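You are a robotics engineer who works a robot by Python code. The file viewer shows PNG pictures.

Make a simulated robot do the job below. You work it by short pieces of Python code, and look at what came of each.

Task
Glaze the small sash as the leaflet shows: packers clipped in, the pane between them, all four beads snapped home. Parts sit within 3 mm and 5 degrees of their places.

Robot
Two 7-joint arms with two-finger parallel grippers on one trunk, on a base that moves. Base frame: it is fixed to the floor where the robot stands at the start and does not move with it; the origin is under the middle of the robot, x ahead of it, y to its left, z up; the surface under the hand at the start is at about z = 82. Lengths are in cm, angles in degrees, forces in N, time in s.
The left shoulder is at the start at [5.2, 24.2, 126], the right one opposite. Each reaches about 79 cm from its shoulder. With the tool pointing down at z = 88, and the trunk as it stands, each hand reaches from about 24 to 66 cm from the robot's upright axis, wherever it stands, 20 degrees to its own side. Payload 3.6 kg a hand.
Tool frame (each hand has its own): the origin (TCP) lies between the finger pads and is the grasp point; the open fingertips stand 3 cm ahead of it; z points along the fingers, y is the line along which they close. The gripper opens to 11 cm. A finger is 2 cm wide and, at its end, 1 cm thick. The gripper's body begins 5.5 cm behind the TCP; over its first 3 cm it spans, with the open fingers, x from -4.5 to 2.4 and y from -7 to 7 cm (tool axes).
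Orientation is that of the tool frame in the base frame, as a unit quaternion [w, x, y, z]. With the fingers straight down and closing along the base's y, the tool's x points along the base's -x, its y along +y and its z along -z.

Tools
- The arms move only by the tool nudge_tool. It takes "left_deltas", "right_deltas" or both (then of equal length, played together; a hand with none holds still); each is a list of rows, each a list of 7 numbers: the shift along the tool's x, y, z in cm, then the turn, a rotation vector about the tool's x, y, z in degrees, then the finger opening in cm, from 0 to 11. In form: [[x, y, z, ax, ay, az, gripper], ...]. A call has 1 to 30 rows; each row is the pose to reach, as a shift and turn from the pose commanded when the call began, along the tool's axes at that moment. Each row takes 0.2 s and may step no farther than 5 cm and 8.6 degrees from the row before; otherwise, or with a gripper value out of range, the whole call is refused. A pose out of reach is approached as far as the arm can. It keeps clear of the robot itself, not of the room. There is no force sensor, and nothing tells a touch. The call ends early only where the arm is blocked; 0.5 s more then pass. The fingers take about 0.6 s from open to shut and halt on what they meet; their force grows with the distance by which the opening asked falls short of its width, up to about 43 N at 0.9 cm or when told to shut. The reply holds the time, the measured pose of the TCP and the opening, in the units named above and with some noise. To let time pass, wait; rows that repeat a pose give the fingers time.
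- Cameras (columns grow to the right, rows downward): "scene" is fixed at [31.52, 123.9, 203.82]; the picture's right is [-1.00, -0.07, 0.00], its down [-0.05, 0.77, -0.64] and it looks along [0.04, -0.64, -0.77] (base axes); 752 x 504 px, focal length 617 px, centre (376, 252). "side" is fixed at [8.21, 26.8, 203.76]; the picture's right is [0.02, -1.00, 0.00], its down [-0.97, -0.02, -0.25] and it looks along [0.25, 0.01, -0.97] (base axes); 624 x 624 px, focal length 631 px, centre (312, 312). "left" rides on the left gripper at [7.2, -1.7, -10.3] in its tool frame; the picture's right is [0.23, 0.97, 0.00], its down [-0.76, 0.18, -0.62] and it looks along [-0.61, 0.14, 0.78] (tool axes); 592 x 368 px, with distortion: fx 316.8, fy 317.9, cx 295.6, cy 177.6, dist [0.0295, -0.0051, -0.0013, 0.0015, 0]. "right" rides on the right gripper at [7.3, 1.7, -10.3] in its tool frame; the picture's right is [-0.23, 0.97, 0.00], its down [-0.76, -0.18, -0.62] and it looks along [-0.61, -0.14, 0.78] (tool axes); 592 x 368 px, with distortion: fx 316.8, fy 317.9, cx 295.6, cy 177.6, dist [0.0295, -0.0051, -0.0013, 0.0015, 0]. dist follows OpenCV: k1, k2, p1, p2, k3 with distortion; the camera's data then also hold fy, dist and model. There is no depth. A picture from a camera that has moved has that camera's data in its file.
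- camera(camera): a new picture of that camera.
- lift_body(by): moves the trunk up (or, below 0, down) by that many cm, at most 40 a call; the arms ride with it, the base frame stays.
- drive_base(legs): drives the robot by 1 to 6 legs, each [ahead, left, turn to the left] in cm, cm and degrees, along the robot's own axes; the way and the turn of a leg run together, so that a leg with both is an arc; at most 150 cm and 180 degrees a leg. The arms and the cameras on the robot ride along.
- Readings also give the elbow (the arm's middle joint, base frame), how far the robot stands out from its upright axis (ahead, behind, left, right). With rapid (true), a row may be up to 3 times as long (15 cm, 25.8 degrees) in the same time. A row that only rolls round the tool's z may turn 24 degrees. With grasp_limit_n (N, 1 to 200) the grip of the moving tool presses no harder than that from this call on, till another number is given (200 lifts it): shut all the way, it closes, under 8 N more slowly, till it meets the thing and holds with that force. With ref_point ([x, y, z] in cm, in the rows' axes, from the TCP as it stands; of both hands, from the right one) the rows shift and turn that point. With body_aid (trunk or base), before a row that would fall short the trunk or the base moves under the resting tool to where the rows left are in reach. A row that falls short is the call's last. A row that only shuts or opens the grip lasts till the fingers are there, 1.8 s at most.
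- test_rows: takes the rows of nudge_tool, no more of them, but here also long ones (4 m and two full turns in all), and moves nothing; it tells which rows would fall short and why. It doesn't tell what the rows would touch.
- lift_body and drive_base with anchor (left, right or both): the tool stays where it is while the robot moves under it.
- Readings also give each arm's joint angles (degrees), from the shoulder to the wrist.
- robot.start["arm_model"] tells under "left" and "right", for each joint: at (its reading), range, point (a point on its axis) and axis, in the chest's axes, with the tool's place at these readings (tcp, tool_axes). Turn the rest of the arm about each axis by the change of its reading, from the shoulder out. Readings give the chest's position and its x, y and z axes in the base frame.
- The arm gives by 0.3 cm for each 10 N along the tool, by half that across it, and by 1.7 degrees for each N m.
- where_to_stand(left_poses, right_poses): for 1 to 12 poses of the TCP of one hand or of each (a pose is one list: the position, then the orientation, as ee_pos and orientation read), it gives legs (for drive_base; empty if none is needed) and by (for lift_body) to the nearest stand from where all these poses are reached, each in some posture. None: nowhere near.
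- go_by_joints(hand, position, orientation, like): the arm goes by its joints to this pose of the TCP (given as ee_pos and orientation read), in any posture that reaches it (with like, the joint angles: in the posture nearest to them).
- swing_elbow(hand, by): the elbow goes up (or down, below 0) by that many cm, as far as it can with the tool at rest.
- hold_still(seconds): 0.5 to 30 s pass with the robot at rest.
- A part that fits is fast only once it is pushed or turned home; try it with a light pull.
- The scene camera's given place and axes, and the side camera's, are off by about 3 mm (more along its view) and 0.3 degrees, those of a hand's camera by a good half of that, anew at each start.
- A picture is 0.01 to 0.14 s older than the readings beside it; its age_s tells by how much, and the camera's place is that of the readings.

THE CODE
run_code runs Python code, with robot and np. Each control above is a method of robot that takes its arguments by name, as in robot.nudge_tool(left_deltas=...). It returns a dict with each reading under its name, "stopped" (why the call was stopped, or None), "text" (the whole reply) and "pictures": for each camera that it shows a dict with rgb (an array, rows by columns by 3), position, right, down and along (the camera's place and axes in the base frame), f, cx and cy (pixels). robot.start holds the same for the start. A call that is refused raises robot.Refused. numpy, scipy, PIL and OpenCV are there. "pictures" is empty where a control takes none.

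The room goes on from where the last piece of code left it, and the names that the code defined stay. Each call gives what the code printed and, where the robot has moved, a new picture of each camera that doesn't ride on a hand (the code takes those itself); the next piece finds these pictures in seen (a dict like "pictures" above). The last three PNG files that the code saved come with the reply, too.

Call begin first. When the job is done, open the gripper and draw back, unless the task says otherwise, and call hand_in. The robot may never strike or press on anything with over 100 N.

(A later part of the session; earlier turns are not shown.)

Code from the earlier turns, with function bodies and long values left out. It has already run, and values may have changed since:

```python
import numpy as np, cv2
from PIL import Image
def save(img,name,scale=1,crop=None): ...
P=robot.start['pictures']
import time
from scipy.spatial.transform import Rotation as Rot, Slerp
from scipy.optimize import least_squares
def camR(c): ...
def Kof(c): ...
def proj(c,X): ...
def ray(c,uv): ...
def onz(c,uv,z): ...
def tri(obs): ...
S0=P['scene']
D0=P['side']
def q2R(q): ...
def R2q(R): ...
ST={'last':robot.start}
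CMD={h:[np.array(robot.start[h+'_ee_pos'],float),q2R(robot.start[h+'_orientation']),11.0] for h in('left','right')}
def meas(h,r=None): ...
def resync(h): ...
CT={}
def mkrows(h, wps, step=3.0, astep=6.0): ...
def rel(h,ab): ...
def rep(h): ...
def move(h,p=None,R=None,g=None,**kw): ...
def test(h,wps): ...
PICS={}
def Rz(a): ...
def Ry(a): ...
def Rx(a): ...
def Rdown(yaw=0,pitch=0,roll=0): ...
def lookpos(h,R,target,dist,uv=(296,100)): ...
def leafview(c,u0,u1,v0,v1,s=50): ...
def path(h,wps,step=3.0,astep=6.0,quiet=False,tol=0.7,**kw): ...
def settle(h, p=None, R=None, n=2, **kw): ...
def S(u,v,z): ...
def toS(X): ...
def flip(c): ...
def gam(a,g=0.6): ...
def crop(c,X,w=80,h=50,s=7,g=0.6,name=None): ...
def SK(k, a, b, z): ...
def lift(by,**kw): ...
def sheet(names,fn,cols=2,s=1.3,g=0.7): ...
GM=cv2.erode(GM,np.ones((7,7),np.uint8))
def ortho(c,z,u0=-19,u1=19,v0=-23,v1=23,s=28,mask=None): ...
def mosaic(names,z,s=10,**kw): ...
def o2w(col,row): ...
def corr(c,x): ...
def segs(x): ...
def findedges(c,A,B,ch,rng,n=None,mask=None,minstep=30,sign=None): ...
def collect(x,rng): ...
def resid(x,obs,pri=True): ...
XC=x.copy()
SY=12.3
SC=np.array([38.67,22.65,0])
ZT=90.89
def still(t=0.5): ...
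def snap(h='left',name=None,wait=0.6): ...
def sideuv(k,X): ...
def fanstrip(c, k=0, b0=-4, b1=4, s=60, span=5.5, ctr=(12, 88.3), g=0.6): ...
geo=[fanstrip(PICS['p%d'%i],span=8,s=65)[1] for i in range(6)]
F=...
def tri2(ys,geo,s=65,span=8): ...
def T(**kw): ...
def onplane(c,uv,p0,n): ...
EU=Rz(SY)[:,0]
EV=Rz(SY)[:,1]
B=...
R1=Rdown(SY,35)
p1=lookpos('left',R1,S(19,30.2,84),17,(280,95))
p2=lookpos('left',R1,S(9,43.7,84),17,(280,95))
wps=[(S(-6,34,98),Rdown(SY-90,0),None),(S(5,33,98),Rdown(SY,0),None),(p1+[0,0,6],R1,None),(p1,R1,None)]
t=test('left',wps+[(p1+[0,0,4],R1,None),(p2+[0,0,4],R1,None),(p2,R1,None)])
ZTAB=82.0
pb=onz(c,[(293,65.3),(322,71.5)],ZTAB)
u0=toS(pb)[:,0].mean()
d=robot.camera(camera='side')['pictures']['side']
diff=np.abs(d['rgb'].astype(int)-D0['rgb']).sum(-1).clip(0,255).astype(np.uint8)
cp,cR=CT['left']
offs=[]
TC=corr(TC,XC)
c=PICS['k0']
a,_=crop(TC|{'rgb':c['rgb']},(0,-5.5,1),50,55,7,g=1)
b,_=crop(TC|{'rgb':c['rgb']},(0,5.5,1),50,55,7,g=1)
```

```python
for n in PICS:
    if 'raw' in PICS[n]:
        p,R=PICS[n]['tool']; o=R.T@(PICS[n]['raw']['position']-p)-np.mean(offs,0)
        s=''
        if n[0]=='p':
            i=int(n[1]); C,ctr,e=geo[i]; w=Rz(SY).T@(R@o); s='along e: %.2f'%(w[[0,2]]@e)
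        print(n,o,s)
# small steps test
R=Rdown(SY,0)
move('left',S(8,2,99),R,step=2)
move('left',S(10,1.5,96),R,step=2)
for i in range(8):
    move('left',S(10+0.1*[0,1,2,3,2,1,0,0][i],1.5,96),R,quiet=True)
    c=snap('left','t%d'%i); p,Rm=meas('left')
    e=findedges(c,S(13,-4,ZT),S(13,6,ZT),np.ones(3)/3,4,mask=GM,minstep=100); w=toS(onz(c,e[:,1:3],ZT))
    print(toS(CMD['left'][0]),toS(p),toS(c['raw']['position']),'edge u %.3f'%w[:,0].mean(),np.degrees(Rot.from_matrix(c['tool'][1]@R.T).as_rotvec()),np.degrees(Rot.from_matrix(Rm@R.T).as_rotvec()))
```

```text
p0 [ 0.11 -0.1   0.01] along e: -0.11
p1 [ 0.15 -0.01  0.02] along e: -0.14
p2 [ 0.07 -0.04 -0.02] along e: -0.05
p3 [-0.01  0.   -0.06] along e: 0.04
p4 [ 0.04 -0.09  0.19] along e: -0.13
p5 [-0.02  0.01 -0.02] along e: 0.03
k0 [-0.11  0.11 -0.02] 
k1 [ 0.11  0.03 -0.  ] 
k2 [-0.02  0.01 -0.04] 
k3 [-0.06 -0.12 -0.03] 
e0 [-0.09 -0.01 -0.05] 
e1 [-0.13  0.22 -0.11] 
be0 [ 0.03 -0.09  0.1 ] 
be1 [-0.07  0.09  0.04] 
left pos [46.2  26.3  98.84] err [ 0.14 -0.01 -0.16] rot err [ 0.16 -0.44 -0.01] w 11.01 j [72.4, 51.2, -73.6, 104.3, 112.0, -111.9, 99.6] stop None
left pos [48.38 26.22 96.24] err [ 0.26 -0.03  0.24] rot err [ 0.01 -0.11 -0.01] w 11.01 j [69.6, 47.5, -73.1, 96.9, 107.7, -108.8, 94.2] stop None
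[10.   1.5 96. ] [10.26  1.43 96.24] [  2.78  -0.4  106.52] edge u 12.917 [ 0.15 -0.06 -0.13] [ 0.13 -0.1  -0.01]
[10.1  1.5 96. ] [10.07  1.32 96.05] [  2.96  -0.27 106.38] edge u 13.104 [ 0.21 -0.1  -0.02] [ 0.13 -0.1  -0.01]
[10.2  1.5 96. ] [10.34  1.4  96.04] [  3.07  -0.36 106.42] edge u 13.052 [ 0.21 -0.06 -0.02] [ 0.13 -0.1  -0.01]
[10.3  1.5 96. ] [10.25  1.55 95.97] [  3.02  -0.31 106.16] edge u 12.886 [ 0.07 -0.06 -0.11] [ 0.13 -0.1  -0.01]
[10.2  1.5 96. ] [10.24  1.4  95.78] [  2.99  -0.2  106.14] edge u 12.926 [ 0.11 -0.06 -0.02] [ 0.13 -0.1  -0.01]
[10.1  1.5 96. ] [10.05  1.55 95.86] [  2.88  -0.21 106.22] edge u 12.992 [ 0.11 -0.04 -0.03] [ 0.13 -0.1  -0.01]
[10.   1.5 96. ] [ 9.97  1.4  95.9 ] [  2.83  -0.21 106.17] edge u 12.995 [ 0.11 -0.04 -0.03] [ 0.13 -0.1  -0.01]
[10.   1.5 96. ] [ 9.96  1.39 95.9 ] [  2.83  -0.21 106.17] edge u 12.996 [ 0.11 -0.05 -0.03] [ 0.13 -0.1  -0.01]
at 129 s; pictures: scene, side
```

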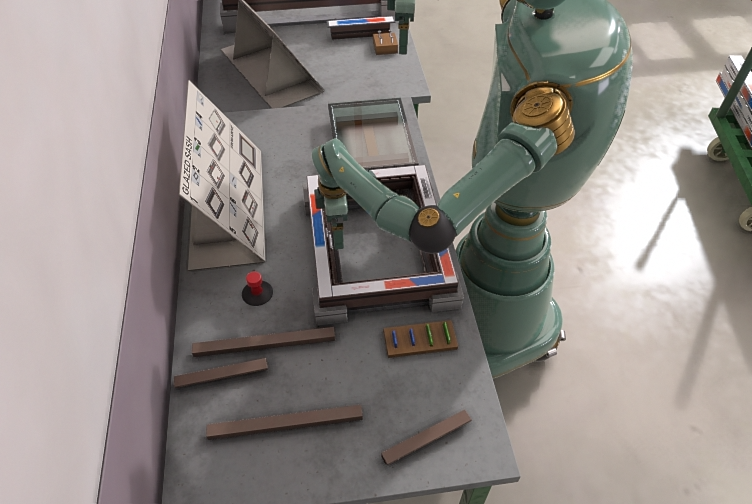

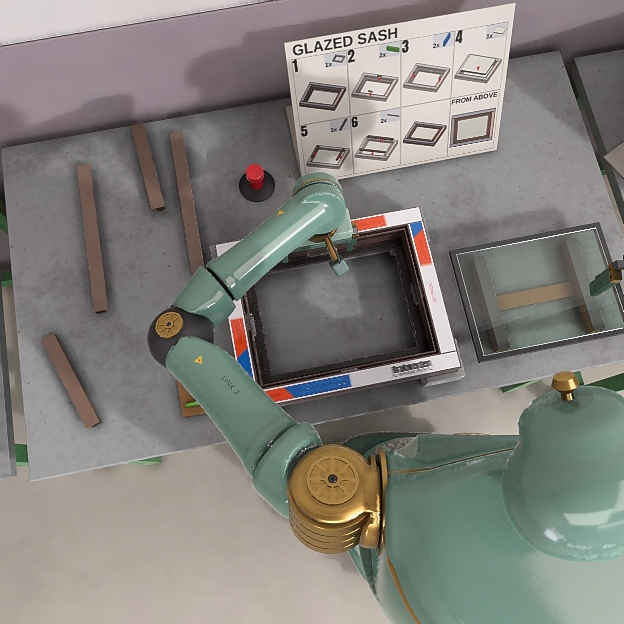

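```python
from scipy.sparse import lil_matrix
CAL2=[n for n in PICS if (n[0] in 'csf' and n!='far2')]+['p%d'%i for i in range(6)]+['t1','t3','t6']
RAW={n:PICS[n].get('raw',PICS[n]) for n in CAL2}
TCraw=dict(P['left']); TCraw['position']=np.array([7.21,-1.72,-10.35]); TCraw['right'],TCraw['down'],TCraw['along']=cR
# nominal axes from the description are only given to 2 decimals; refine from all readings
nx=len(XC)
def camv(n,X):
    i=CAL2.index(n); return corr(corr(RAW[n],X[nx+6*i:nx+6*i+6]),X)
def collect2(X,rng):
    obs=[]
    for n in CAL2:
        c=camv(n,X)
        for j,(A,B,ch) in enumerate(segs(X)):
            if j<4: e=findedges(c,A,B,np.ones(3)/3,rng,mask=GM,minstep=100,n=40)
            elif j<8: e=findedges(c,A,B,np.ones(3)/3,rng,mask=GM,minstep=70,n=40)
            else: e=findedges(c,A,B,ch,rng,n=6,mask=GM,minstep=60)
            if j<8 and len(e):
                sg=np.sign(e[:,5].sum()); e=e[e[:,5]==sg]
            if len(e): obs.append((n,j,e))
    return obs
FO=np.array([(171.3,76.3),(171.6,116.7),(413.7,129.3),(396,161.5)])
def resid2(X,obs):
    sg=segs(X); cs={n:camv(n,X) for n in CAL2}; out=[]
    for n,j,e in obs:
        A,B,_=sg[j]; uv=proj(cs[n],A+e[:,:1]*(B-A))
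        r=((uv-e[:,1:3])*e[:,3:5]).sum(1)-X[16]*e[:,5]*(j<4)-X[-1]*e[:,5]*(4<=j<8)
        out.append(r/(0.6 if j<4 or j>=8 else 1.0))
    v=X[nx:nx+6*len(CAL2)].reshape(-1,6)
    fw,fz,fy=X[-4:-1]
    fr=(proj(corr(TCraw,X),[(fw,-fy,fz),(-fw,-fy,fz),(fw,fy,fz),(-fw,fy,fz)])-FO).ravel()/0.7
    out.append(np.r_[X[:3]/0.2,X[3:6]/0.2,X[14:16]/0.0005,X[16]/0.5,X[17:nx]/0.5,(v[:,:3]/0.08).ravel(),(v[:,3:]/0.08).ravel(),fr,(fw-1)/0.05,(fz-3)/0.05,(fy-5.5)/0.03,X[-1]/0.5])
    return np.concatenate(out)
X=np.r_[XC,np.zeros(6*len(CAL2)),1,3,5.5,0]
t0=time.time()
for rng in(3,1.5):
    obs=collect2(X,rng); sol=least_squares(resid2,X,args=(obs,),loss='soft_l1',f_scale=1.0,x_scale='jac',max_nfev=8); X=sol.x
    print(np.round(X[:17],3).tolist(),X[-4:],np.median(np.abs(sol.fun)),len(sol.fun),time.time()-t0)
v=X[nx:-4].reshape(-1,6); print(v.std(0)); print(sol.fun[-12:-4]*0.7)
J=sol.jac; print(np.round(np.sqrt(np.diag(np.linalg.inv(J.T@J)))[:17],3).tolist())
```

```text
[-0.022, -0.052, 0.31, 0.112, -0.176, -0.064, 38.676, 22.636, 12.297, 90.893, 13.0, 17.007, 15.713, 19.706, -0.001, 0.001, 0.926] [0.97 3.01 5.51 0.47] 0.18461842443841636 2690 37.51723384857178
[-0.019, -0.053, 0.306, 0.117, -0.178, -0.057, 38.675, 22.64, 12.314, 90.896, 13.0, 16.993, 15.752, 19.741, -0.001, 0.0, 0.875] [0.96 3.02 5.52 0.07] 0.12613738802784058 2738 86.89249539375305
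[0.04 0.04 0.07 0.05 0.04 0.05]
[ 2.03  0.17  2.13  0.21  1.4  -0.1   1.52  0.23]
[0.029, 0.038, 0.055, 0.053, 0.072, 0.07, 0.021, 0.021, 0.089, 0.06, 0.036, 0.046, 0.043, 0.054, 0.001, 0.0, 0.173]
at 129 s; pictures: none, as the robot has not moved
```

```python
def gn(f,X,it=6,hub=1.0,eps=1e-4,robust=None):
    for _ in range(it):
        r=f(X); J=np.stack([(f(X+eps*e)-r)/eps for e in np.eye(len(X))],1)
        w=1/np.sqrt(1+(r/hub)**2)
        if robust is not None: w[robust:]=1
        dx=np.linalg.lstsq(J*w[:,None],-r*w,rcond=None)[0]; X=X+dx
    return X,f(X),J*w[:,None]
nrob=sum(len(o[2]) for o in obs)
X,r,J=gn(lambda X:resid2(X,obs),X,it=4,robust=nrob)
print(np.round(X[:17],3).tolist(),X[-4:],np.median(np.abs(r[:nrob])))
v=X[nx:-4].reshape(-1,6); print(v.std(0)); print(r[-12:-4]*0.7)
```

```text
[0.047, -0.018, 0.167, 0.245, -0.187, 0.089, 38.673, 22.66, 12.473, 90.981, 13.034, 17.031, 15.838, 19.844, -0.0, -0.0, 0.718] [ 0.97  2.94  5.55 -0.27] 0.09971640128358022
[0.05 0.05 0.05 0.02 0.03 0.04]
[ 0.61 -0.35  0.77 -0.28  0.04 -0.01  0.14  0.27]
at 129 s; pictures: none, as the robot has not moved
```

```python
XALL=X.copy()
oldgeo=geo; oldP={i:PICS['p%d'%i] for i in range(6)}; oldS=(SY,SC.copy())
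# pixel positions of the cross-section marks, from the old resampling
FP={}
for k_,ys in F.items():
    FP[k_]=[]
    for i,y in enumerate(ys):
        if y is None: continue
        t=4-(y%520)/65; C,ctr,e=oldgeo[i]; p=ctr+t*e; FP[k_].append(('p%d'%i,proj(oldP[i],S(p[0],0,p[1]))[0]))
XC=X[:nx].copy(); XC[14:16]=0
SY=float(XC[8]); SC=np.array([XC[6],XC[7],0]); ZT=float(XC[9])
EU=Rz(SY)[:,0]; EV=Rz(SY)[:,1]
TC=corr(TCraw,XC)
for n in CAL2: PICS[n]=camv(n,X)|{'raw':RAW[n]}
for k_,l in FP.items():
    A=[];b=[]
    for n,uv in l:
        c=PICS[n]; d=Rz(SY).T@ray(c,uv)[0]; C=toS(c['position']); nn=np.array([-d[2],d[0]]); nn/=np.linalg.norm(nn); A.append(nn); b.append(nn@C[[0,2]])
    A=np.array(A);b=np.array(b); q=np.linalg.lstsq(A,b,rcond=None)[0]; print(k_,q,A@q-b)
def toolof(c):
    R=camR(c).T@camR(TC); return c['position']-R@TC['position'],R
SEG=segs(XC)
def localize(c,mask=GM,use=None,verbose=True,ps=0.09,rs=0.06):
    x=np.zeros(6)
    for rng in(4,1.5):
        cc=corr(c,x); obs=[]
        for j,(A,B,ch) in enumerate(SEG):
            if use is not None and j not in use: continue
            if j<4: e=findedges(cc,A,B,np.ones(3)/3,rng,mask=mask,minstep=100,n=50)
            elif j<8: e=findedges(cc,A,B,np.ones(3)/3,rng,mask=mask,minstep=70,n=50)
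            else: e=findedges(cc,A,B,ch,rng,n=8,mask=mask,minstep=60)
            if j<8 and len(e):
                sg=np.sign(e[:,5].sum()); e=e[e[:,5]==sg]
            if len(e): obs.append((j,e))
        def f(x):
            cc=corr(c,x); out=[]
            for j,e in obs:
                A,B,_=SEG[j]; uv=proj(cc,A+e[:,:1]*(B-A))
                r=((uv-e[:,1:3])*e[:,3:5]).sum(1)-XC[16]*e[:,5]*(j<4)-XALL[-1]*e[:,5]*(4<=j<8)
                out.append(r/(0.6 if j<4 or j>=8 else 1.0))
            return np.concatenate(out+[x[:3]/ps,x[3:]/rs])
        n=sum(len(e) for j,e in obs)
        x,r,J=gn(f,x,it=4,robust=n)
    cc=corr(c,x); cc['sig']=np.sqrt(np.diag(np.linalg.inv(J.T@J)))
    if verbose: print('loc',[(j,len(e)) for j,e in obs],'dx',x,'res %.2f'%np.median(np.abs(r[:max(n,1)])))
    return cc
for i in range(8):
    c=localize(corr(PICS['t%d'%i]['raw'],XC),verbose=False); p,R=toolof(c); print(toS(p),np.degrees(Rot.from_matrix(R@Rdown(SY).T).as_rotvec()))
print(toS(CMD['left'][0]))
```

```text
tape [13.01 90.92] [ 0.02  0.   -0.   -0.02 -0.02  0.03]
groove_out [12.65 90.88] [-0.    0.06 -0.03 -0.03 -0.03  0.05]
groove_in [12.26 90.69] [-0.02  0.01  0.    0.01  0.03 -0.03]
walltop [12.02 90.66] [ 0.    0.01 -0.02 -0.01  0.02 -0.01]
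stripe_top [11.96 90.05] [-0.02  0.01  0.02 -0.02]
stripe_bot [11.99 89.14] [-0.02  0.01  0.02 -0.02]
seat_back [11.93 86.64] [ 0.   -0.01 -0.    0.02 -0.01]
seat_front [11.41 86.52] [ 0.01 -0.01 -0.   -0.    0.  ]
post_top [11.86 87.46] [-0.05  0.06  0.01 -0.02]
gasket_out [11.11 86.89] [-0.01 -0.02  0.01  0.03 -0.02]
gasket_in [10.22 86.87] [ 0.    0.01 -0.04  0.    0.03 -0.02]
ledge_in_top [10.03 86.62] [-0.02  0.   -0.    0.05 -0.04]
post_front [11.59 87.29] [0. 0.]
[10.12  1.39 96.11] [ 0.15 -0.07 -0.24]
[10.11  1.39 96.01] [ 0.18 -0.1  -0.19]
[10.25  1.36 96.06] [ 0.19 -0.07 -0.18]
[10.27  1.44 95.95] [ 0.1  -0.07 -0.25]
[10.21  1.45 95.89] [ 0.13 -0.07 -0.21]
[10.06  1.47 95.94] [ 0.13 -0.05 -0.21]
[10.    1.48 95.9 ] [ 0.12 -0.04 -0.2 ]
[10.    1.47 95.9 ] [ 0.12 -0.05 -0.21]
[10.    1.46 96.  ]
at 129 s; pictures: none, as the robot has not moved
```

```python
for n in ['k0','k1','k2','k3','e0','e1','be0','be1']:
    raw=PICS[n]['raw']; tool=PICS[n]['tool']; PICS[n]=corr(raw,XC)|{'raw':raw,'tool':tool}
for uv in[(235,55),(246.3,57.5),(240,62),(317.5,73),(327,76),(321,81.5)]: print(uv,toS(onplane(PICS['e1'],uv,S(0,30.9,0),EV)))
for nm,a,b in [('g2 slot',(226.6,28.6),(219.2,51.3)),('g2 slot',(322.3,52.0),(322.7,74.8)),('g1 slot',(216.3,102.6),(214,119.8)),('g1 slot',(306,121.3),(304.5,137.8)),('g1 near',(217.3,108),(213.8,132.5)),('g1 near',(304.6,126),(301,149))]:
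    print(nm,*T(k3=a,k2=b))
RP=Rdown(SY,3); FC=np.array([-1,0,3.])
def at(corner,R,pt=FC): return np.array(corner)-R@pt
move('left',S(5,10,101),Rdown(SY,0),step=2,quiet=True)
move('left',S(-8,28.4,100),RP,step=2,g=6.6,quiet=True)
move('left',at(S(-7.85,28.4,85.8),RP),RP,step=1.5)
c=snap('left','g1a'); print(toS(toolof(c)[0]),toS(CMD['left'][0]))
def show(c,X,pts=[],lines=[],w=80,h=50,s=9,g=0.8,name='l0.png'):
    im,(x0,y0,s)=crop(c,X,w,h,s,g)
    f=lambda q: tuple(np.round(((q-[x0,y0])*s+(s-1)/2)).astype(int).tolist())
    for p in pts: cv2.circle(im,f(proj(c,p)[0]),3,(255,0,0),-1)
    for l in lines:
        l=np.array(l); q=proj(c,l)
        for a,b in zip(q[:-1],q[1:]): cv2.line(im,f(a),f(b),(255,0,255),1,cv2.LINE_AA)
    if name: Image.fromarray(im).save(name)
    return im
show(c,S(-8,28.4,85.3),pts=[S(-8.05+a,28.4+b,z) for a,z in((-.25,84.65),(.25,84.65),(0,85)) for b in(-2.5,2.5)])
```

```text
(235, 55) [-12.22  30.9   84.57]
(246.3, 57.5) [-11.69  30.9   84.56]
(240, 62) [-11.93  30.9   84.9 ]
(317.5, 73) [-8.16 30.9  84.49]
(327, 76) [-7.66 30.9  84.54]
(321, 81.5) [-7.94 30.9  84.95]
g2 slot [-12.37  25.8   83.49] [1.1, 1.2]
g2 slot [-12.38  31.22  83.43] [0.9, 0.9]
g1 slot [-8.35 25.76 83.36] [1.2, 1.3]
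g1 slot [-8.36 31.22 83.34] [1.1, 1.1]
g1 near [-8.23 26.   84.51] [1.1, 1.1]
g1 near [-8.23 31.03 84.44] [1.0, 1.0]
left pos [23.65 48.28 88.53] err [-0.1  -0.16 -0.21] rot err [ 0.01  0.12 -0.3 ] w 6.56 j [52.8, 100.9, -92.9, 121.1, 81.7, -53.6, 55.8] stop None
[-8.97 28.4  88.49] [-9.01 28.4  88.74]
at 136 s; pictures: scene, side, l0.png
```

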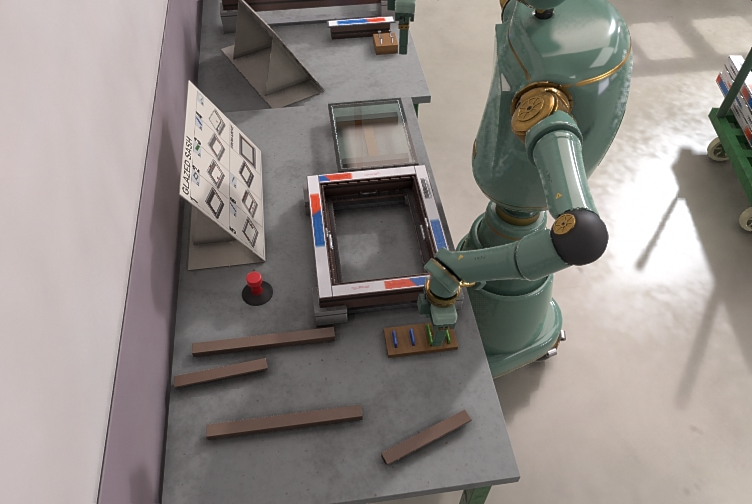

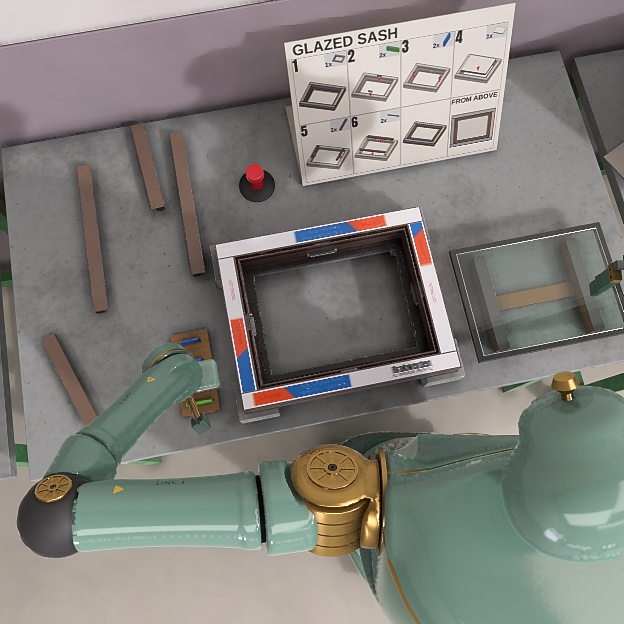

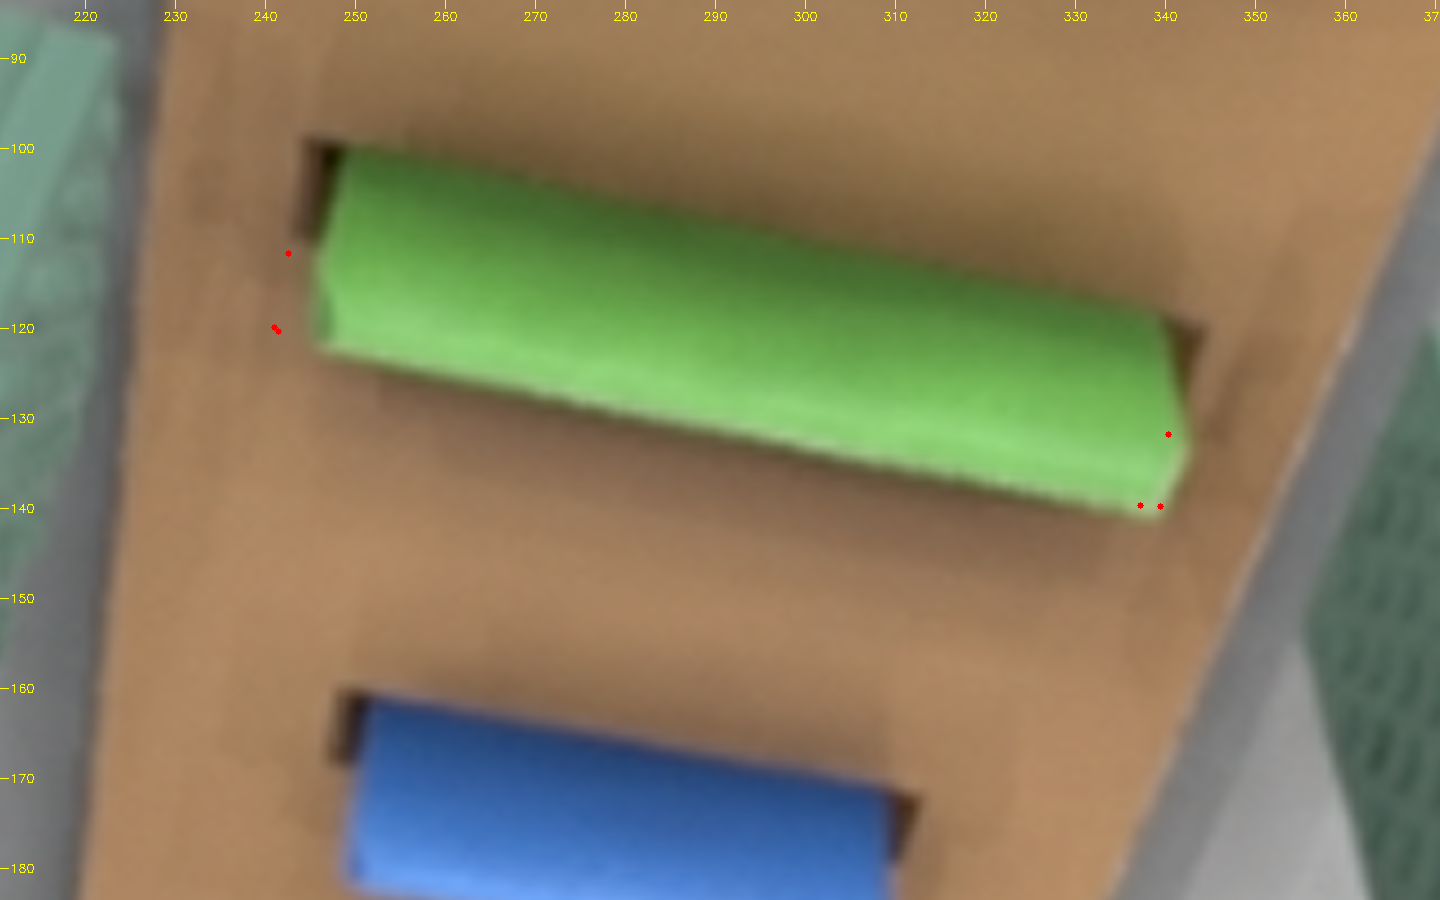

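```python
def fuse(c):
    # average the camera's own place with the one that the TCP reading gives
    p,R=toolof(c); p2=c['tool'][0]; d=dict(c); d['position']=c['position']+(p2-p)/2; return d
c=fuse(PICS['g1a']); p,R=toolof(c); fc=toS(p+R@FC); print('finger corner',fc)
sl=toS(onz(c,[(244.2,98.3),(344.8,119.8),(247.8,160),(313,172)],83.42)); print(sl,np.linalg.norm(sl[0]-sl[1]),np.linalg.norm(sl[2]-sl[3]))
print(toS(onz(c,[(245.5,112),(342.8,133.5)],84.55)),toS(onz(c,[(245.5,121.7),(339.5,141.2)],84.92)))
```

```text
finger corner [-7.88 28.33 85.56]
[[-8.41 25.74 83.42]
 [-8.4  31.2  83.42]
 [-4.41 26.44 83.42]
 [-4.41 30.5  83.42]] 5.453543139110784 4.062609969414268
[[-8.32 25.97 84.55]
 [-8.23 31.02 84.55]] [[-8.01 26.05 84.92]
 [-7.98 30.89 84.92]]
at 136 s; pictures: none, as the robot has not moved
```

```python
def dS(u,v,z): return Rz(SY)@np.array([u,v,z],float)
def shift(u,v,z,h='left',**kw): return move(h,CMD[h][0]+dS(u,v,z),**kw)
def grip(g,lim=None,h='left',rows=1):
    kw={} if lim is None else {'grasp_limit_n':lim}
    r=robot.nudge_tool(**{h+'_deltas':[[0,0,0,0,0,0,g]]*rows},**kw); ST['last']=r; CMD[h][2]=g; print('width',r[h+'_width'],r['stopped']); return r
shift(0.02,0.15,-1.55,step=0.5)
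c=fuse(snap('left','g1b')); p,R=toolof(c); print('finger corner',toS(p+R@FC))
a=show(c,S(-8,28.4,84.5),pts=[S(-8.04+a,28.48+b,z) for a,z in((-.25,84.55),(.25,84.55),(0,84.92)) for b in(-2.5,2.5)],h=35,name=None)
grip(0,20); 
c=fuse(snap('left','g1c')); p,R=toolof(c); print('finger corner',toS(p+R@FC),ST['last']['left_width'])
b=show(c,S(-8,28.4,84.5),h=45,name=None)
Image.fromarray(np.vstack([a,b])).save('l0.png')
```

```text
left pos [23.76 48.61 87.1 ] err [ 0.03  0.01 -0.09] rot err [ 0.03 -0.11 -0.18] w 6.56 j [51.9, 98.9, -93.9, 118.9, 79.8, -51.6, 55.9] stop None
finger corner [-7.78 28.6  84.15]
width 4.89 None
finger corner [-7.74 28.59 84.13] 4.89
at 140 s; pictures: scene, side, l0.png
```

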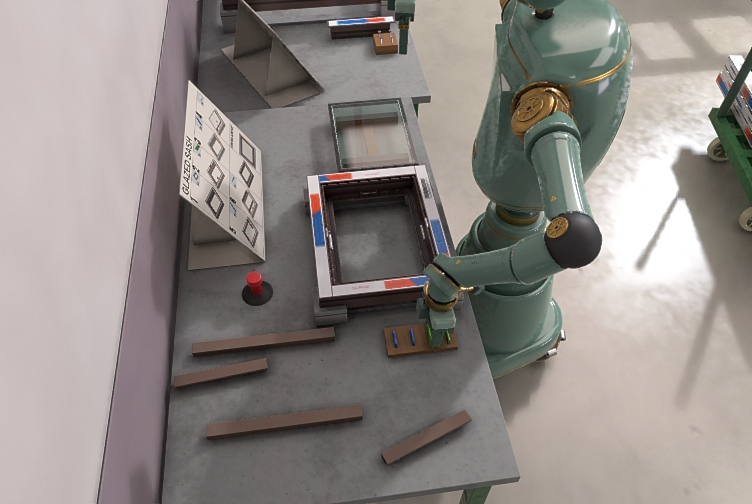

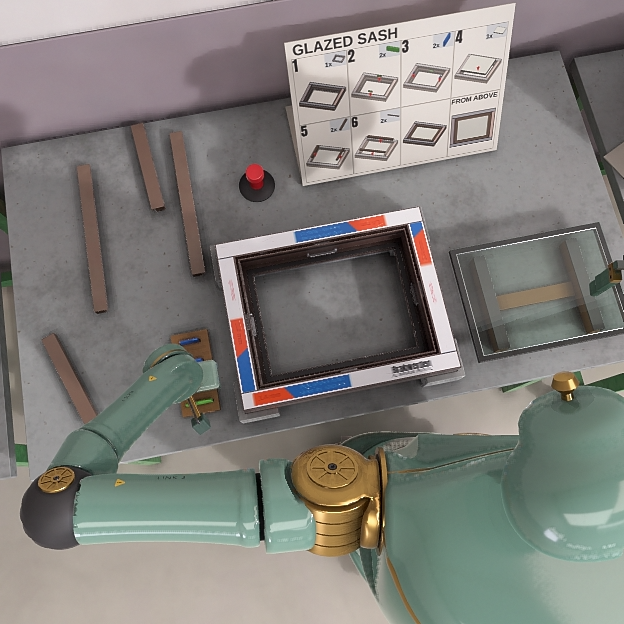

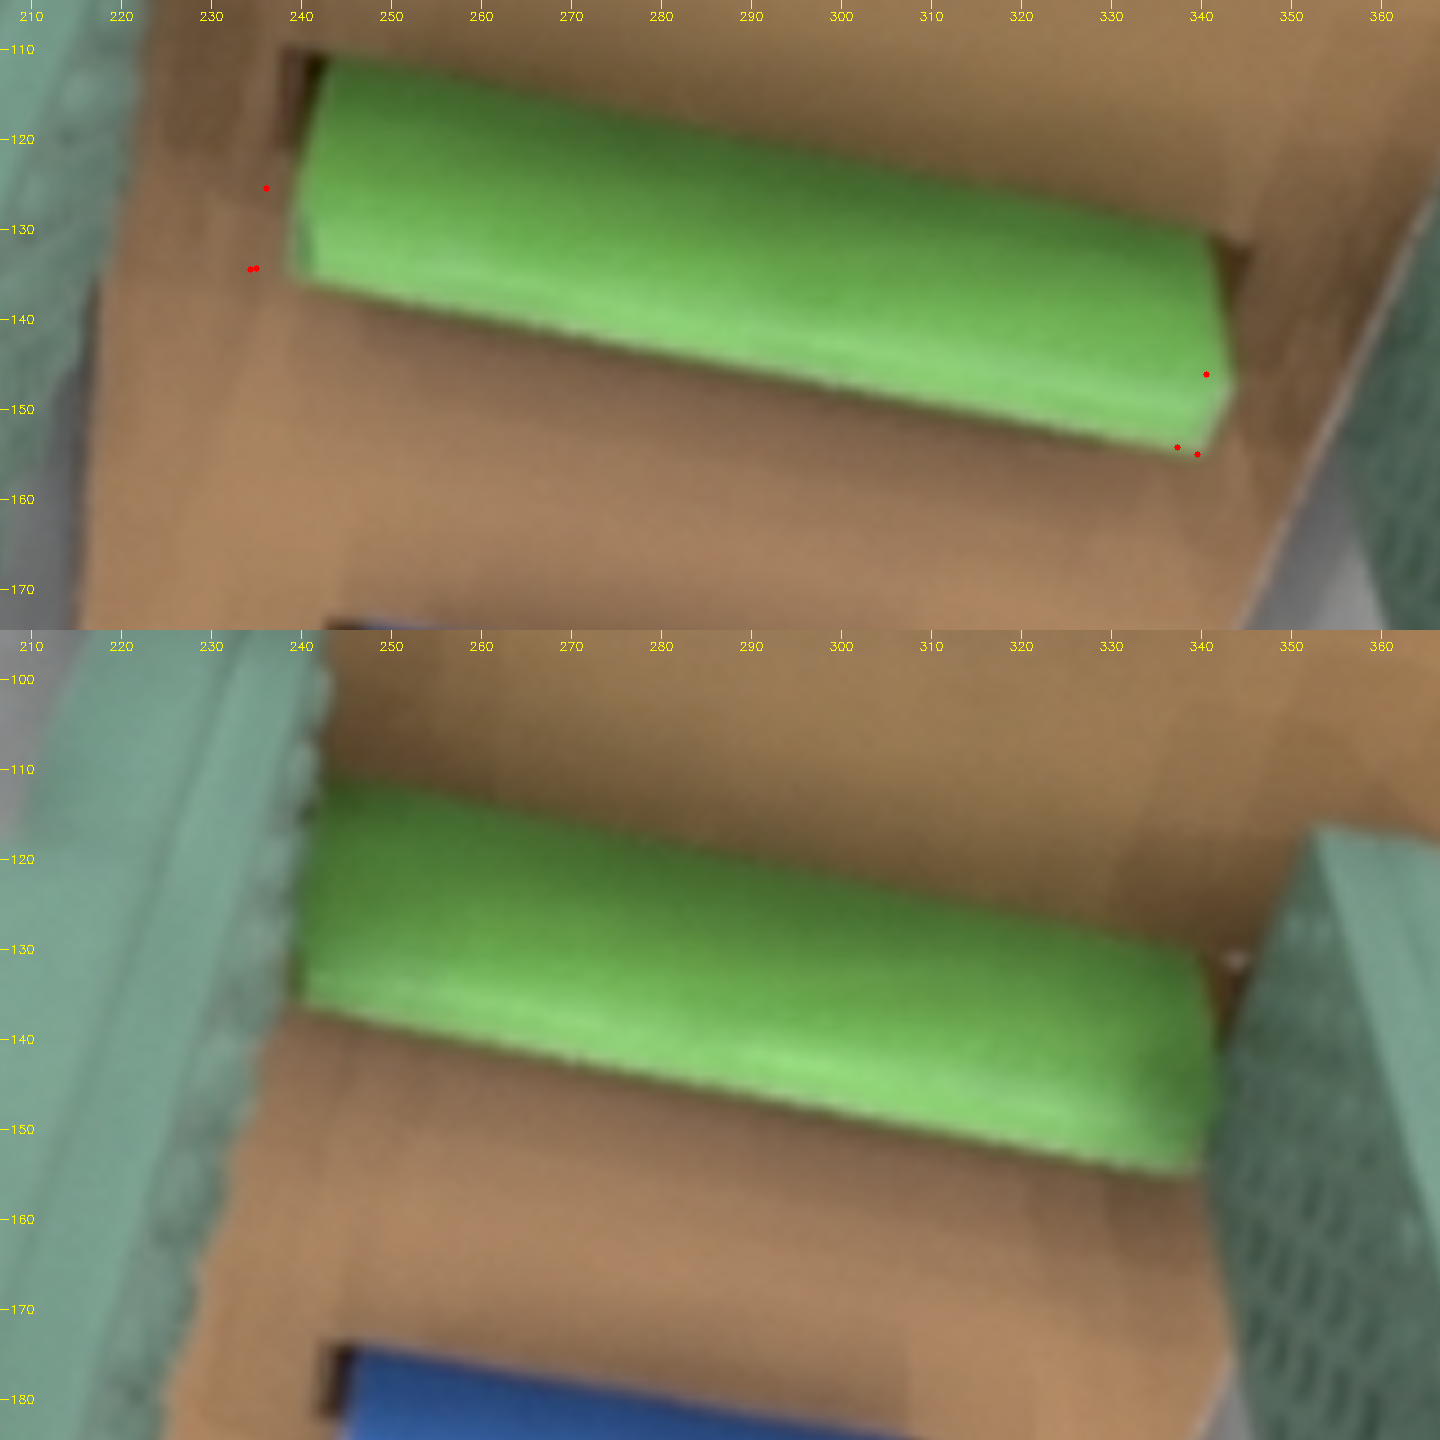

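```python
shift(0,0,1.5,step=0.4); shift(0,0,11,step=2)
move('left',S(-2,5,100),RP,step=2.5)
c=snap('left','g1d')
def tc(c): return TC|{'rgb':c['rgb']}
w=ST['last']['left_width']/2
show(tc(c),(-0.8,0,3),lines=[[(1,y,1),(1,y,3),(-1,y,3),(-1,y,1)] for y in(-w,w)],w=80,h=50)
for n in('g1b','g1c'):
    cc=fuse(PICS[n]); p,R=toolof(cc)
    sl=onz(cc,[(237.7,109.5),(346,131.5)],83.42); print(toS(sl),toS(p+R@FC))
```

```text
left pos [24.01 48.45 88.54] err [ 0.28 -0.15 -0.15] rot err [ 0.03  0.01 -0.3 ] w 4.89 j [52.2, 100.7, -92.2, 120.5, 82.3, -53.5, 55.2] stop None
left pos [23.61 48.87 99.41] err [-0.12  0.27 -0.28] rot err [ 0.03  0.01 -0.3 ] w 4.89 j [60.3, 113.9, -80.6, 130.0, 103.8, -71.8, 51.2] stop None
left pos [35.51 26.94 99.87] err [-0.13 -0.17 -0.13] rot err [ 0.14  0.02 -0.29] w 4.89 j [64.0, 65.0, -69.7, 130.9, 108.3, -111.4, 111.6] stop None
[[-8.44 25.87 83.42]
 [-8.45 31.32 83.42]] [-7.78 28.6  84.15]
[[-8.42 25.86 83.42]
 [-8.43 31.3  83.42]] [-7.74 28.59 84.13]
at 145 s; pictures: scene, side, l0.png
```

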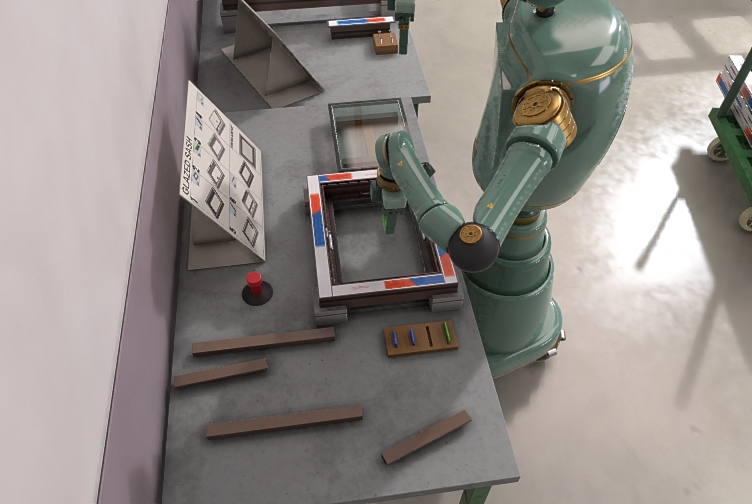

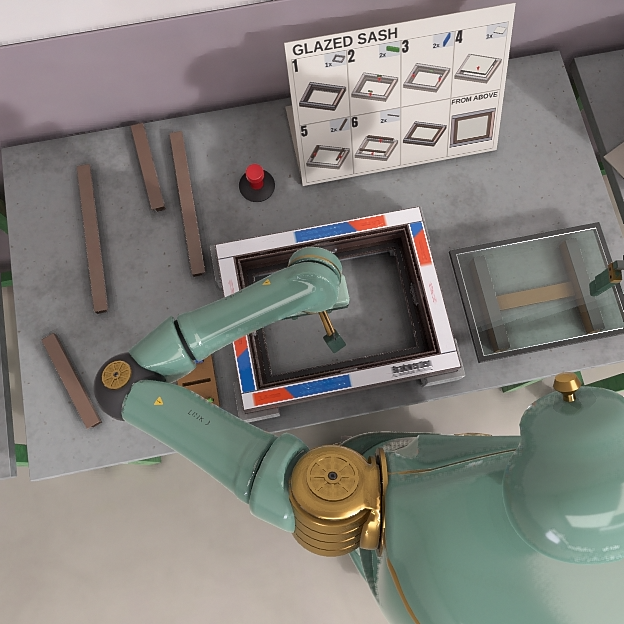

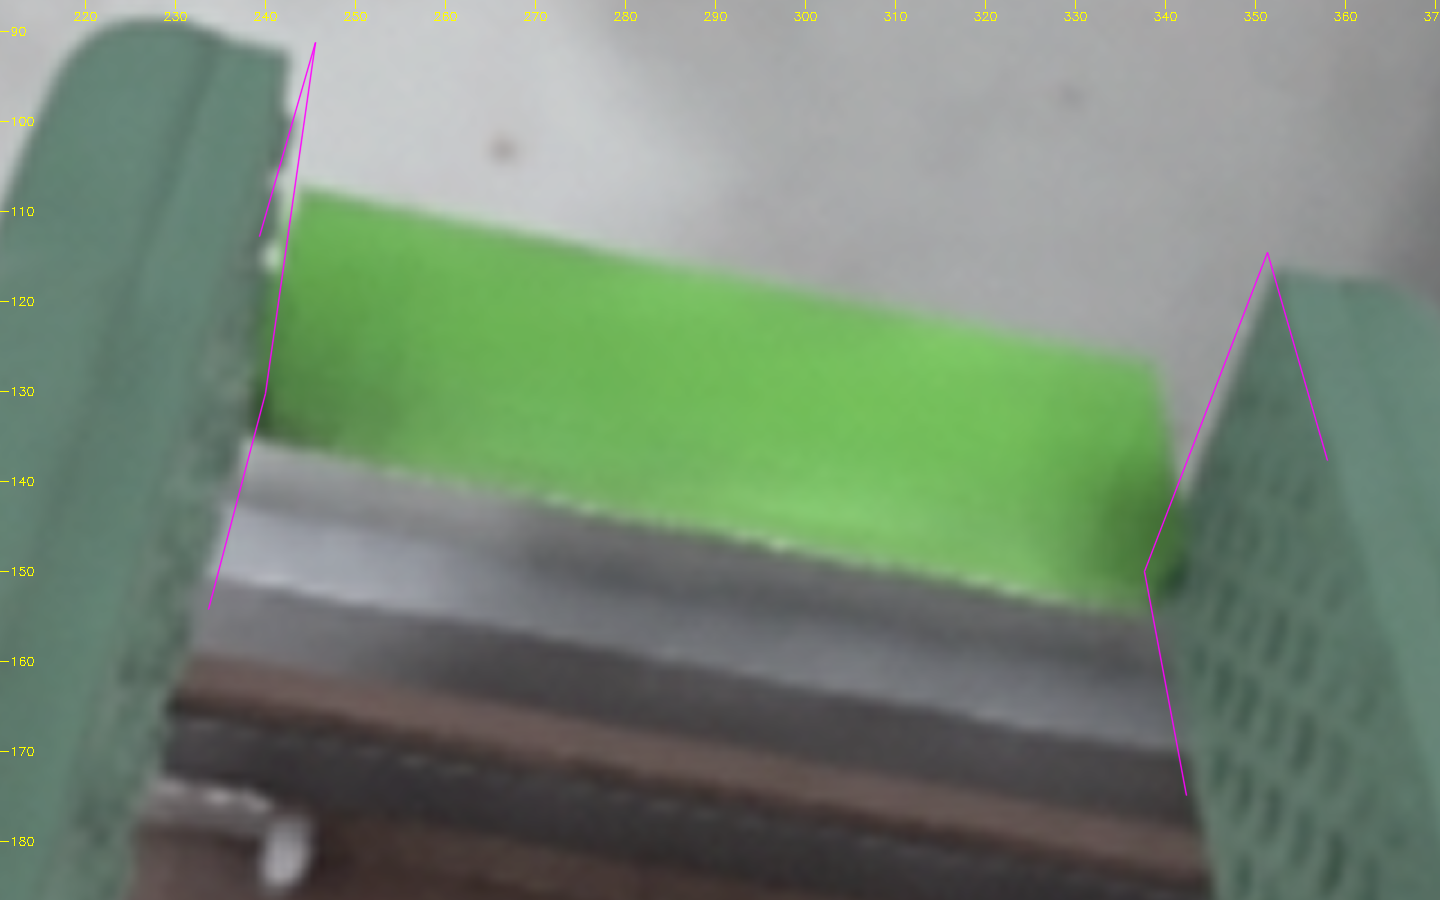

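```python
cc=fuse(PICS['g1c']); p,R=toolof(cc)
bt=onplane(cc,[(244,107.2),(339,126.7)],S(-8.30,0,0),EU); print(toS(bt),np.linalg.norm(bt[0]-bt[1]))
# packer frame in tool: origin = bottom centre of wall-side face; axes = (outward,left,up)
PKo=R.T@(bt.mean(0)+0.5*EU-p); PKR=R.T@Rz(SY); print(PKo)
def pkmodel(o,Rm,L=5.0,H=2.1):
    prof=[(0,0),(0,H-0.37),(-0.17,H),(-0.33,H),(-0.5,H-0.37),(-0.5,0),(0,0)]
    ls=[[o+Rm@np.array([a,b,z]) for a,z in prof] for b in(-L/2,L/2)]
    ls+=[[o+Rm@np.array([a,b,z]) for b in(-L/2,L/2)] for a,z in((-0.5,0),(-0.17,H))]
    return ls
def gmask(w,held=True):
    m=np.ones((368,592),np.uint8)
    cv2.fillPoly(m,[np.array([(0,160),(45,178),(545,255),(592,305),(592,368),(0,368)],np.int32)],0)
    for sgn in(-1,1):
        for box in (((0,1.15),(0.6,3.1)),((0,1.9),(-5.5,1.4))):
            pts=[(x,sgn*(w/2+y),z) for x in(-1.1,1.1) for y in box[0] for z in box[1]]
            cv2.fillConvexPoly(m,cv2.convexHull(proj(TC,pts).astype(np.int32)),0)
        pts=[(x,sgn*(w/2+y),z) for x in(-1.4,1.4) for y in(0,3) for z in(-5.5,-3)]
        cv2.fillConvexPoly(m,cv2.convexHull(proj(TC,pts).astype(np.int32)),0)
    if held:
        pts=[(x,y,z) for x in(-1.2,-0.3) for y in(-w/2,w/2) for z in(1.8,4.5)]
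        cv2.fillConvexPoly(m,cv2.convexHull(proj(TC,pts).astype(np.int32)),0)
    return cv2.erode(m,np.ones((11,11),np.uint8))
WALL=[12,16,12,16]
def Rk(k): return Rz(SY-90*k)
def pkpose(k,a,b,z):
    Rt=Rk(k)@PKR.T; return SK(k,a,b,z)-Rt@PKo,Rt
def clipmodel(k):
    L=[2.5,1.8][k%2]; W=WALL[k]
    return [[SK(k,W,-L,86.6),SK(k,W-.55,-L,86.6),SK(k,W-.55,L,86.6),SK(k,W,L,86.6)],[SK(k,W,-9,90.68),SK(k,W,9,90.68)]]
def pkcheck(k,name,img='l0.png',L=5.0):
    c=snap('left',name); w=ST['last']['left_width']; m=gmask(w); c=localize(c,mask=m); PICS[name]=c
    p,R=toolof(c); o=p+R@PKo; print('packer at',sideuv(k,o),'cmd',sideuv(k,CMD['left'][0]+CMD['left'][1]@PKo),'read',sideuv(k,meas('left')[0]+R@PKo),'rot',np.degrees(Rot.from_matrix(Rk(k).T@R@PKR).as_rotvec()),'w',w)
    show(c,o,lines=pkmodel(o,R@PKR,L)+clipmodel(k),w=85,h=55,s=8,g=0.65,name=img)
    return c,m,sideuv(k,o)
p,R=pkpose(0,10.5,0,93); move('left',p,R,step=2,quiet=True)
p,R=pkpose(0,11.2,0,89.0); move('left',p,R,step=1)
c,m,o=pkcheck(0,'g1e')
save((gam(c['rgb'])*(0.5+0.5*m[...,None])).astype(np.uint8),'l1.png',2)
```

```text
[[-8.3  26.11 82.9 ]
 [-8.3  31.03 82.88]] 4.92145084059767
[-0.88 -0.02  4.24]
left pos [48.63 24.91 93.04] err [ 0.1   0.05 -0.15] rot err [-0.01 -0.07 -0.07] w 4.89 j [62.5, 44.3, -69.2, 95.7, 98.2, -106.2, 93.2] stop None
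loc [(0, 21), (2, 1), (4, 2), (9, 1)] dx [-0.02  0.01 -0.03  0.    0.    0.01] res 0.11
packer at [11.26 -0.02 88.9 ] cmd [11.2  0.  89. ] read [11.26  0.04 88.8 ] rot [-0.02  0.   -0.04] w 4.89
at 149 s; pictures: scene, side, l0.png, l1.png
```

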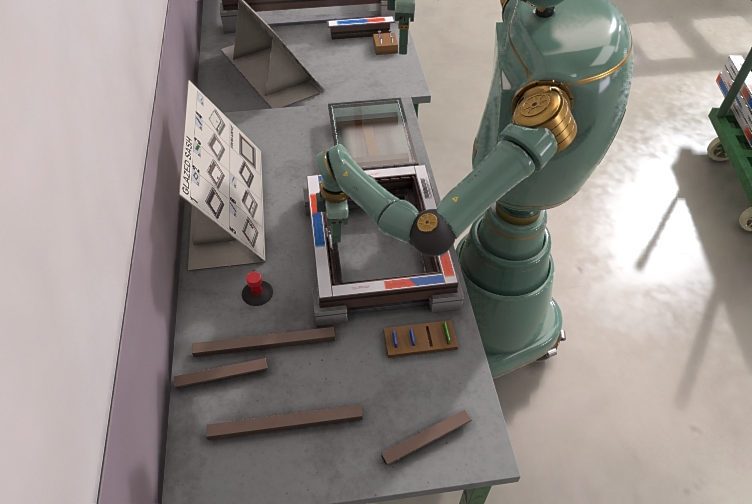

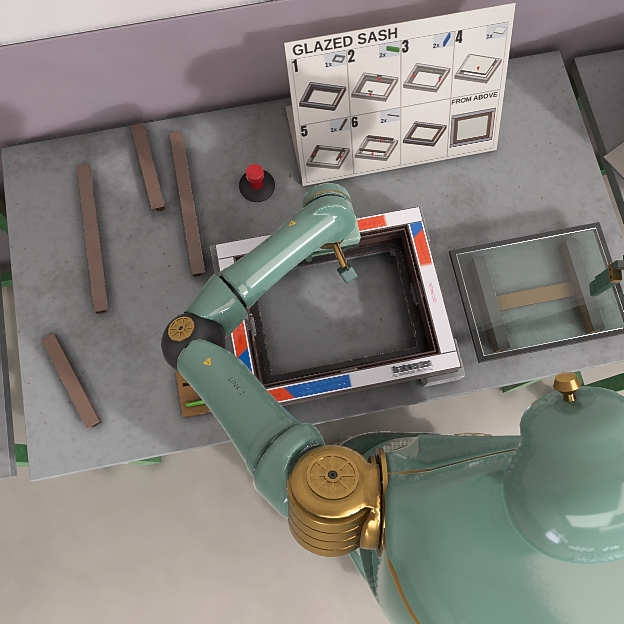

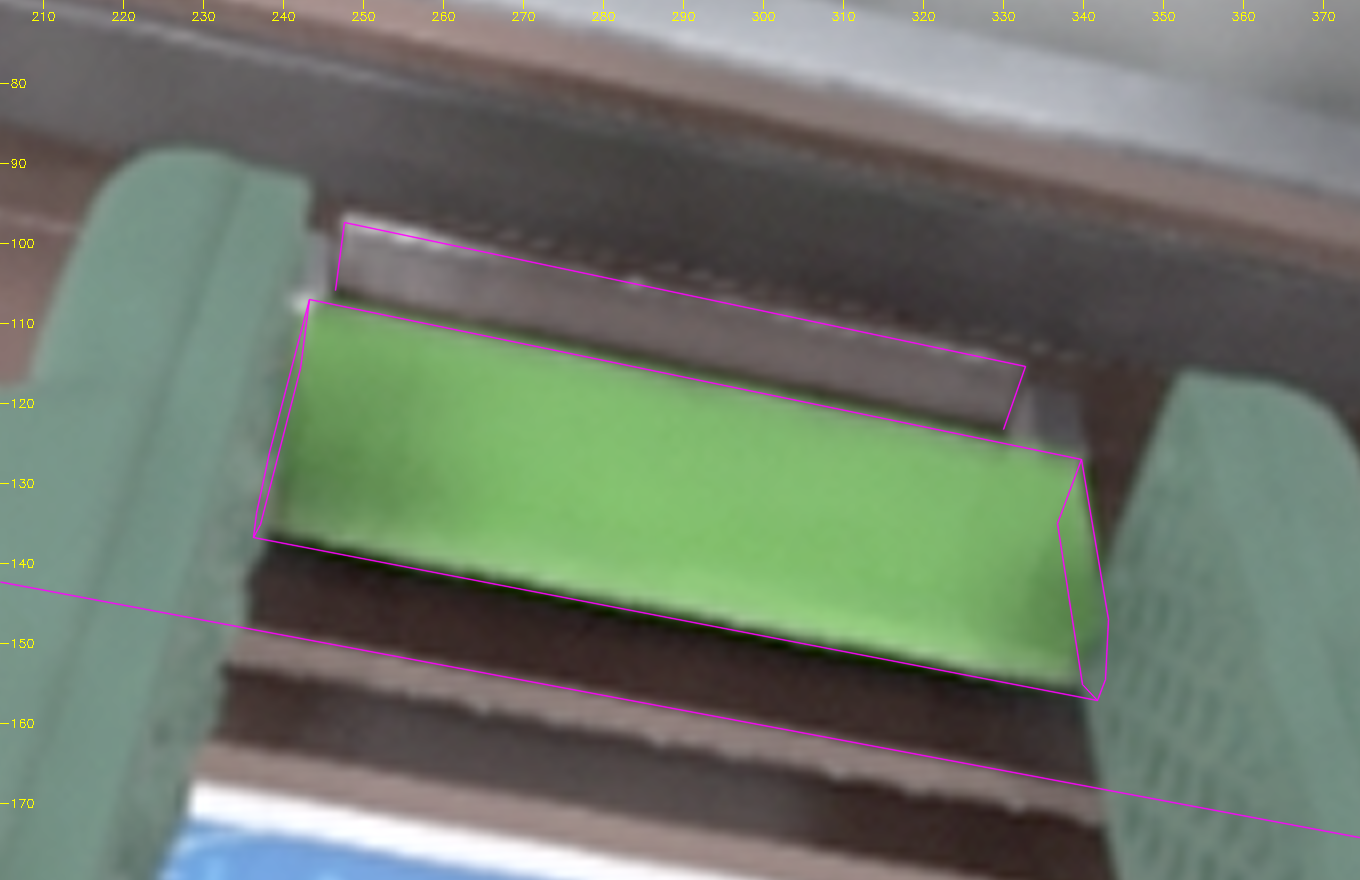

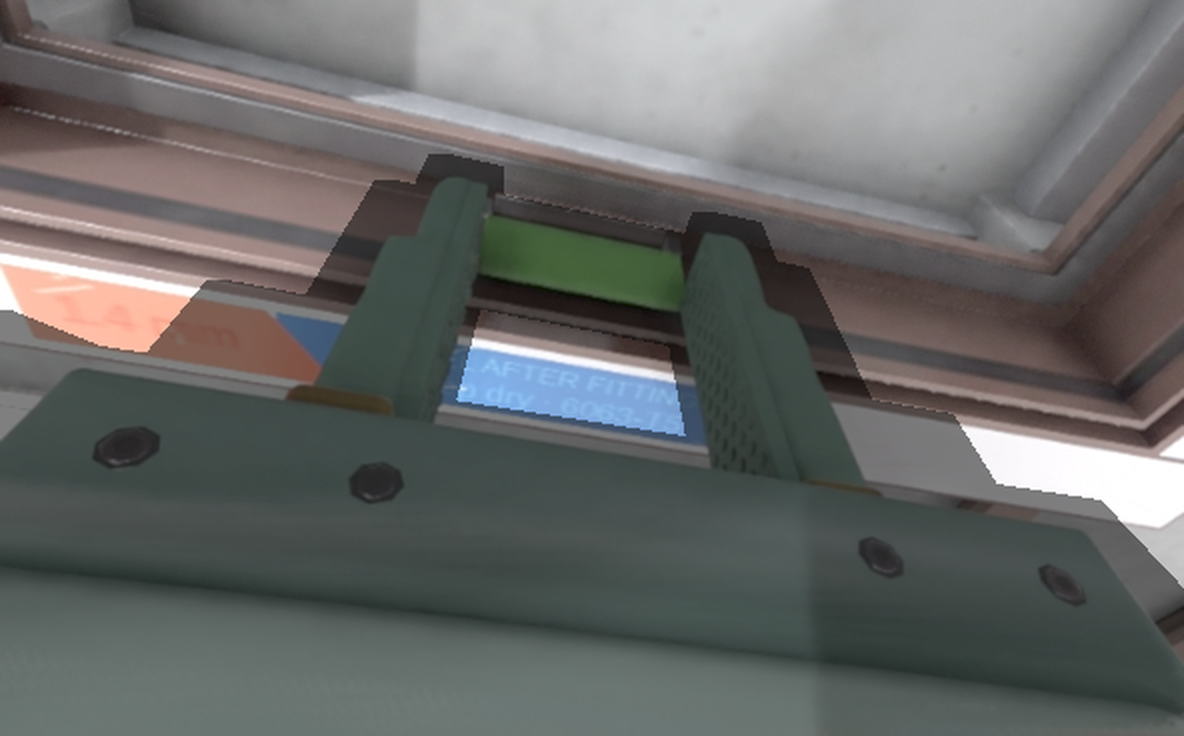

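```python
def shiftk(k,a,b,z,**kw): return move('left',CMD['left'][0]+Rk(k)@np.array([a,b,z],float),**kw)
shiftk(0,0.66,0.02,-1.1,step=0.3)
c,m,o=pkcheck(0,'g1f')
```

```text
left pos [49.21 24.94 91.92] err [ 0.04 -0.08 -0.17] rot err [-0.14  0.03  0.04] w 4.89 j [61.6, 43.1, -69.1, 93.0, 96.5, -104.6, 91.0] stop None
loc [(0, 21), (4, 2)] dx [-0.01  0.06 -0.    0.01  0.   -0.01] res 0.11
packer at [11.83 -0.08 87.87] cmd [11.86  0.02 87.9 ] read [11.87 -0.07 87.73] rot [-0.05  0.08  0.02] w 4.89
at 151 s; pictures: scene, side, l0.png
```

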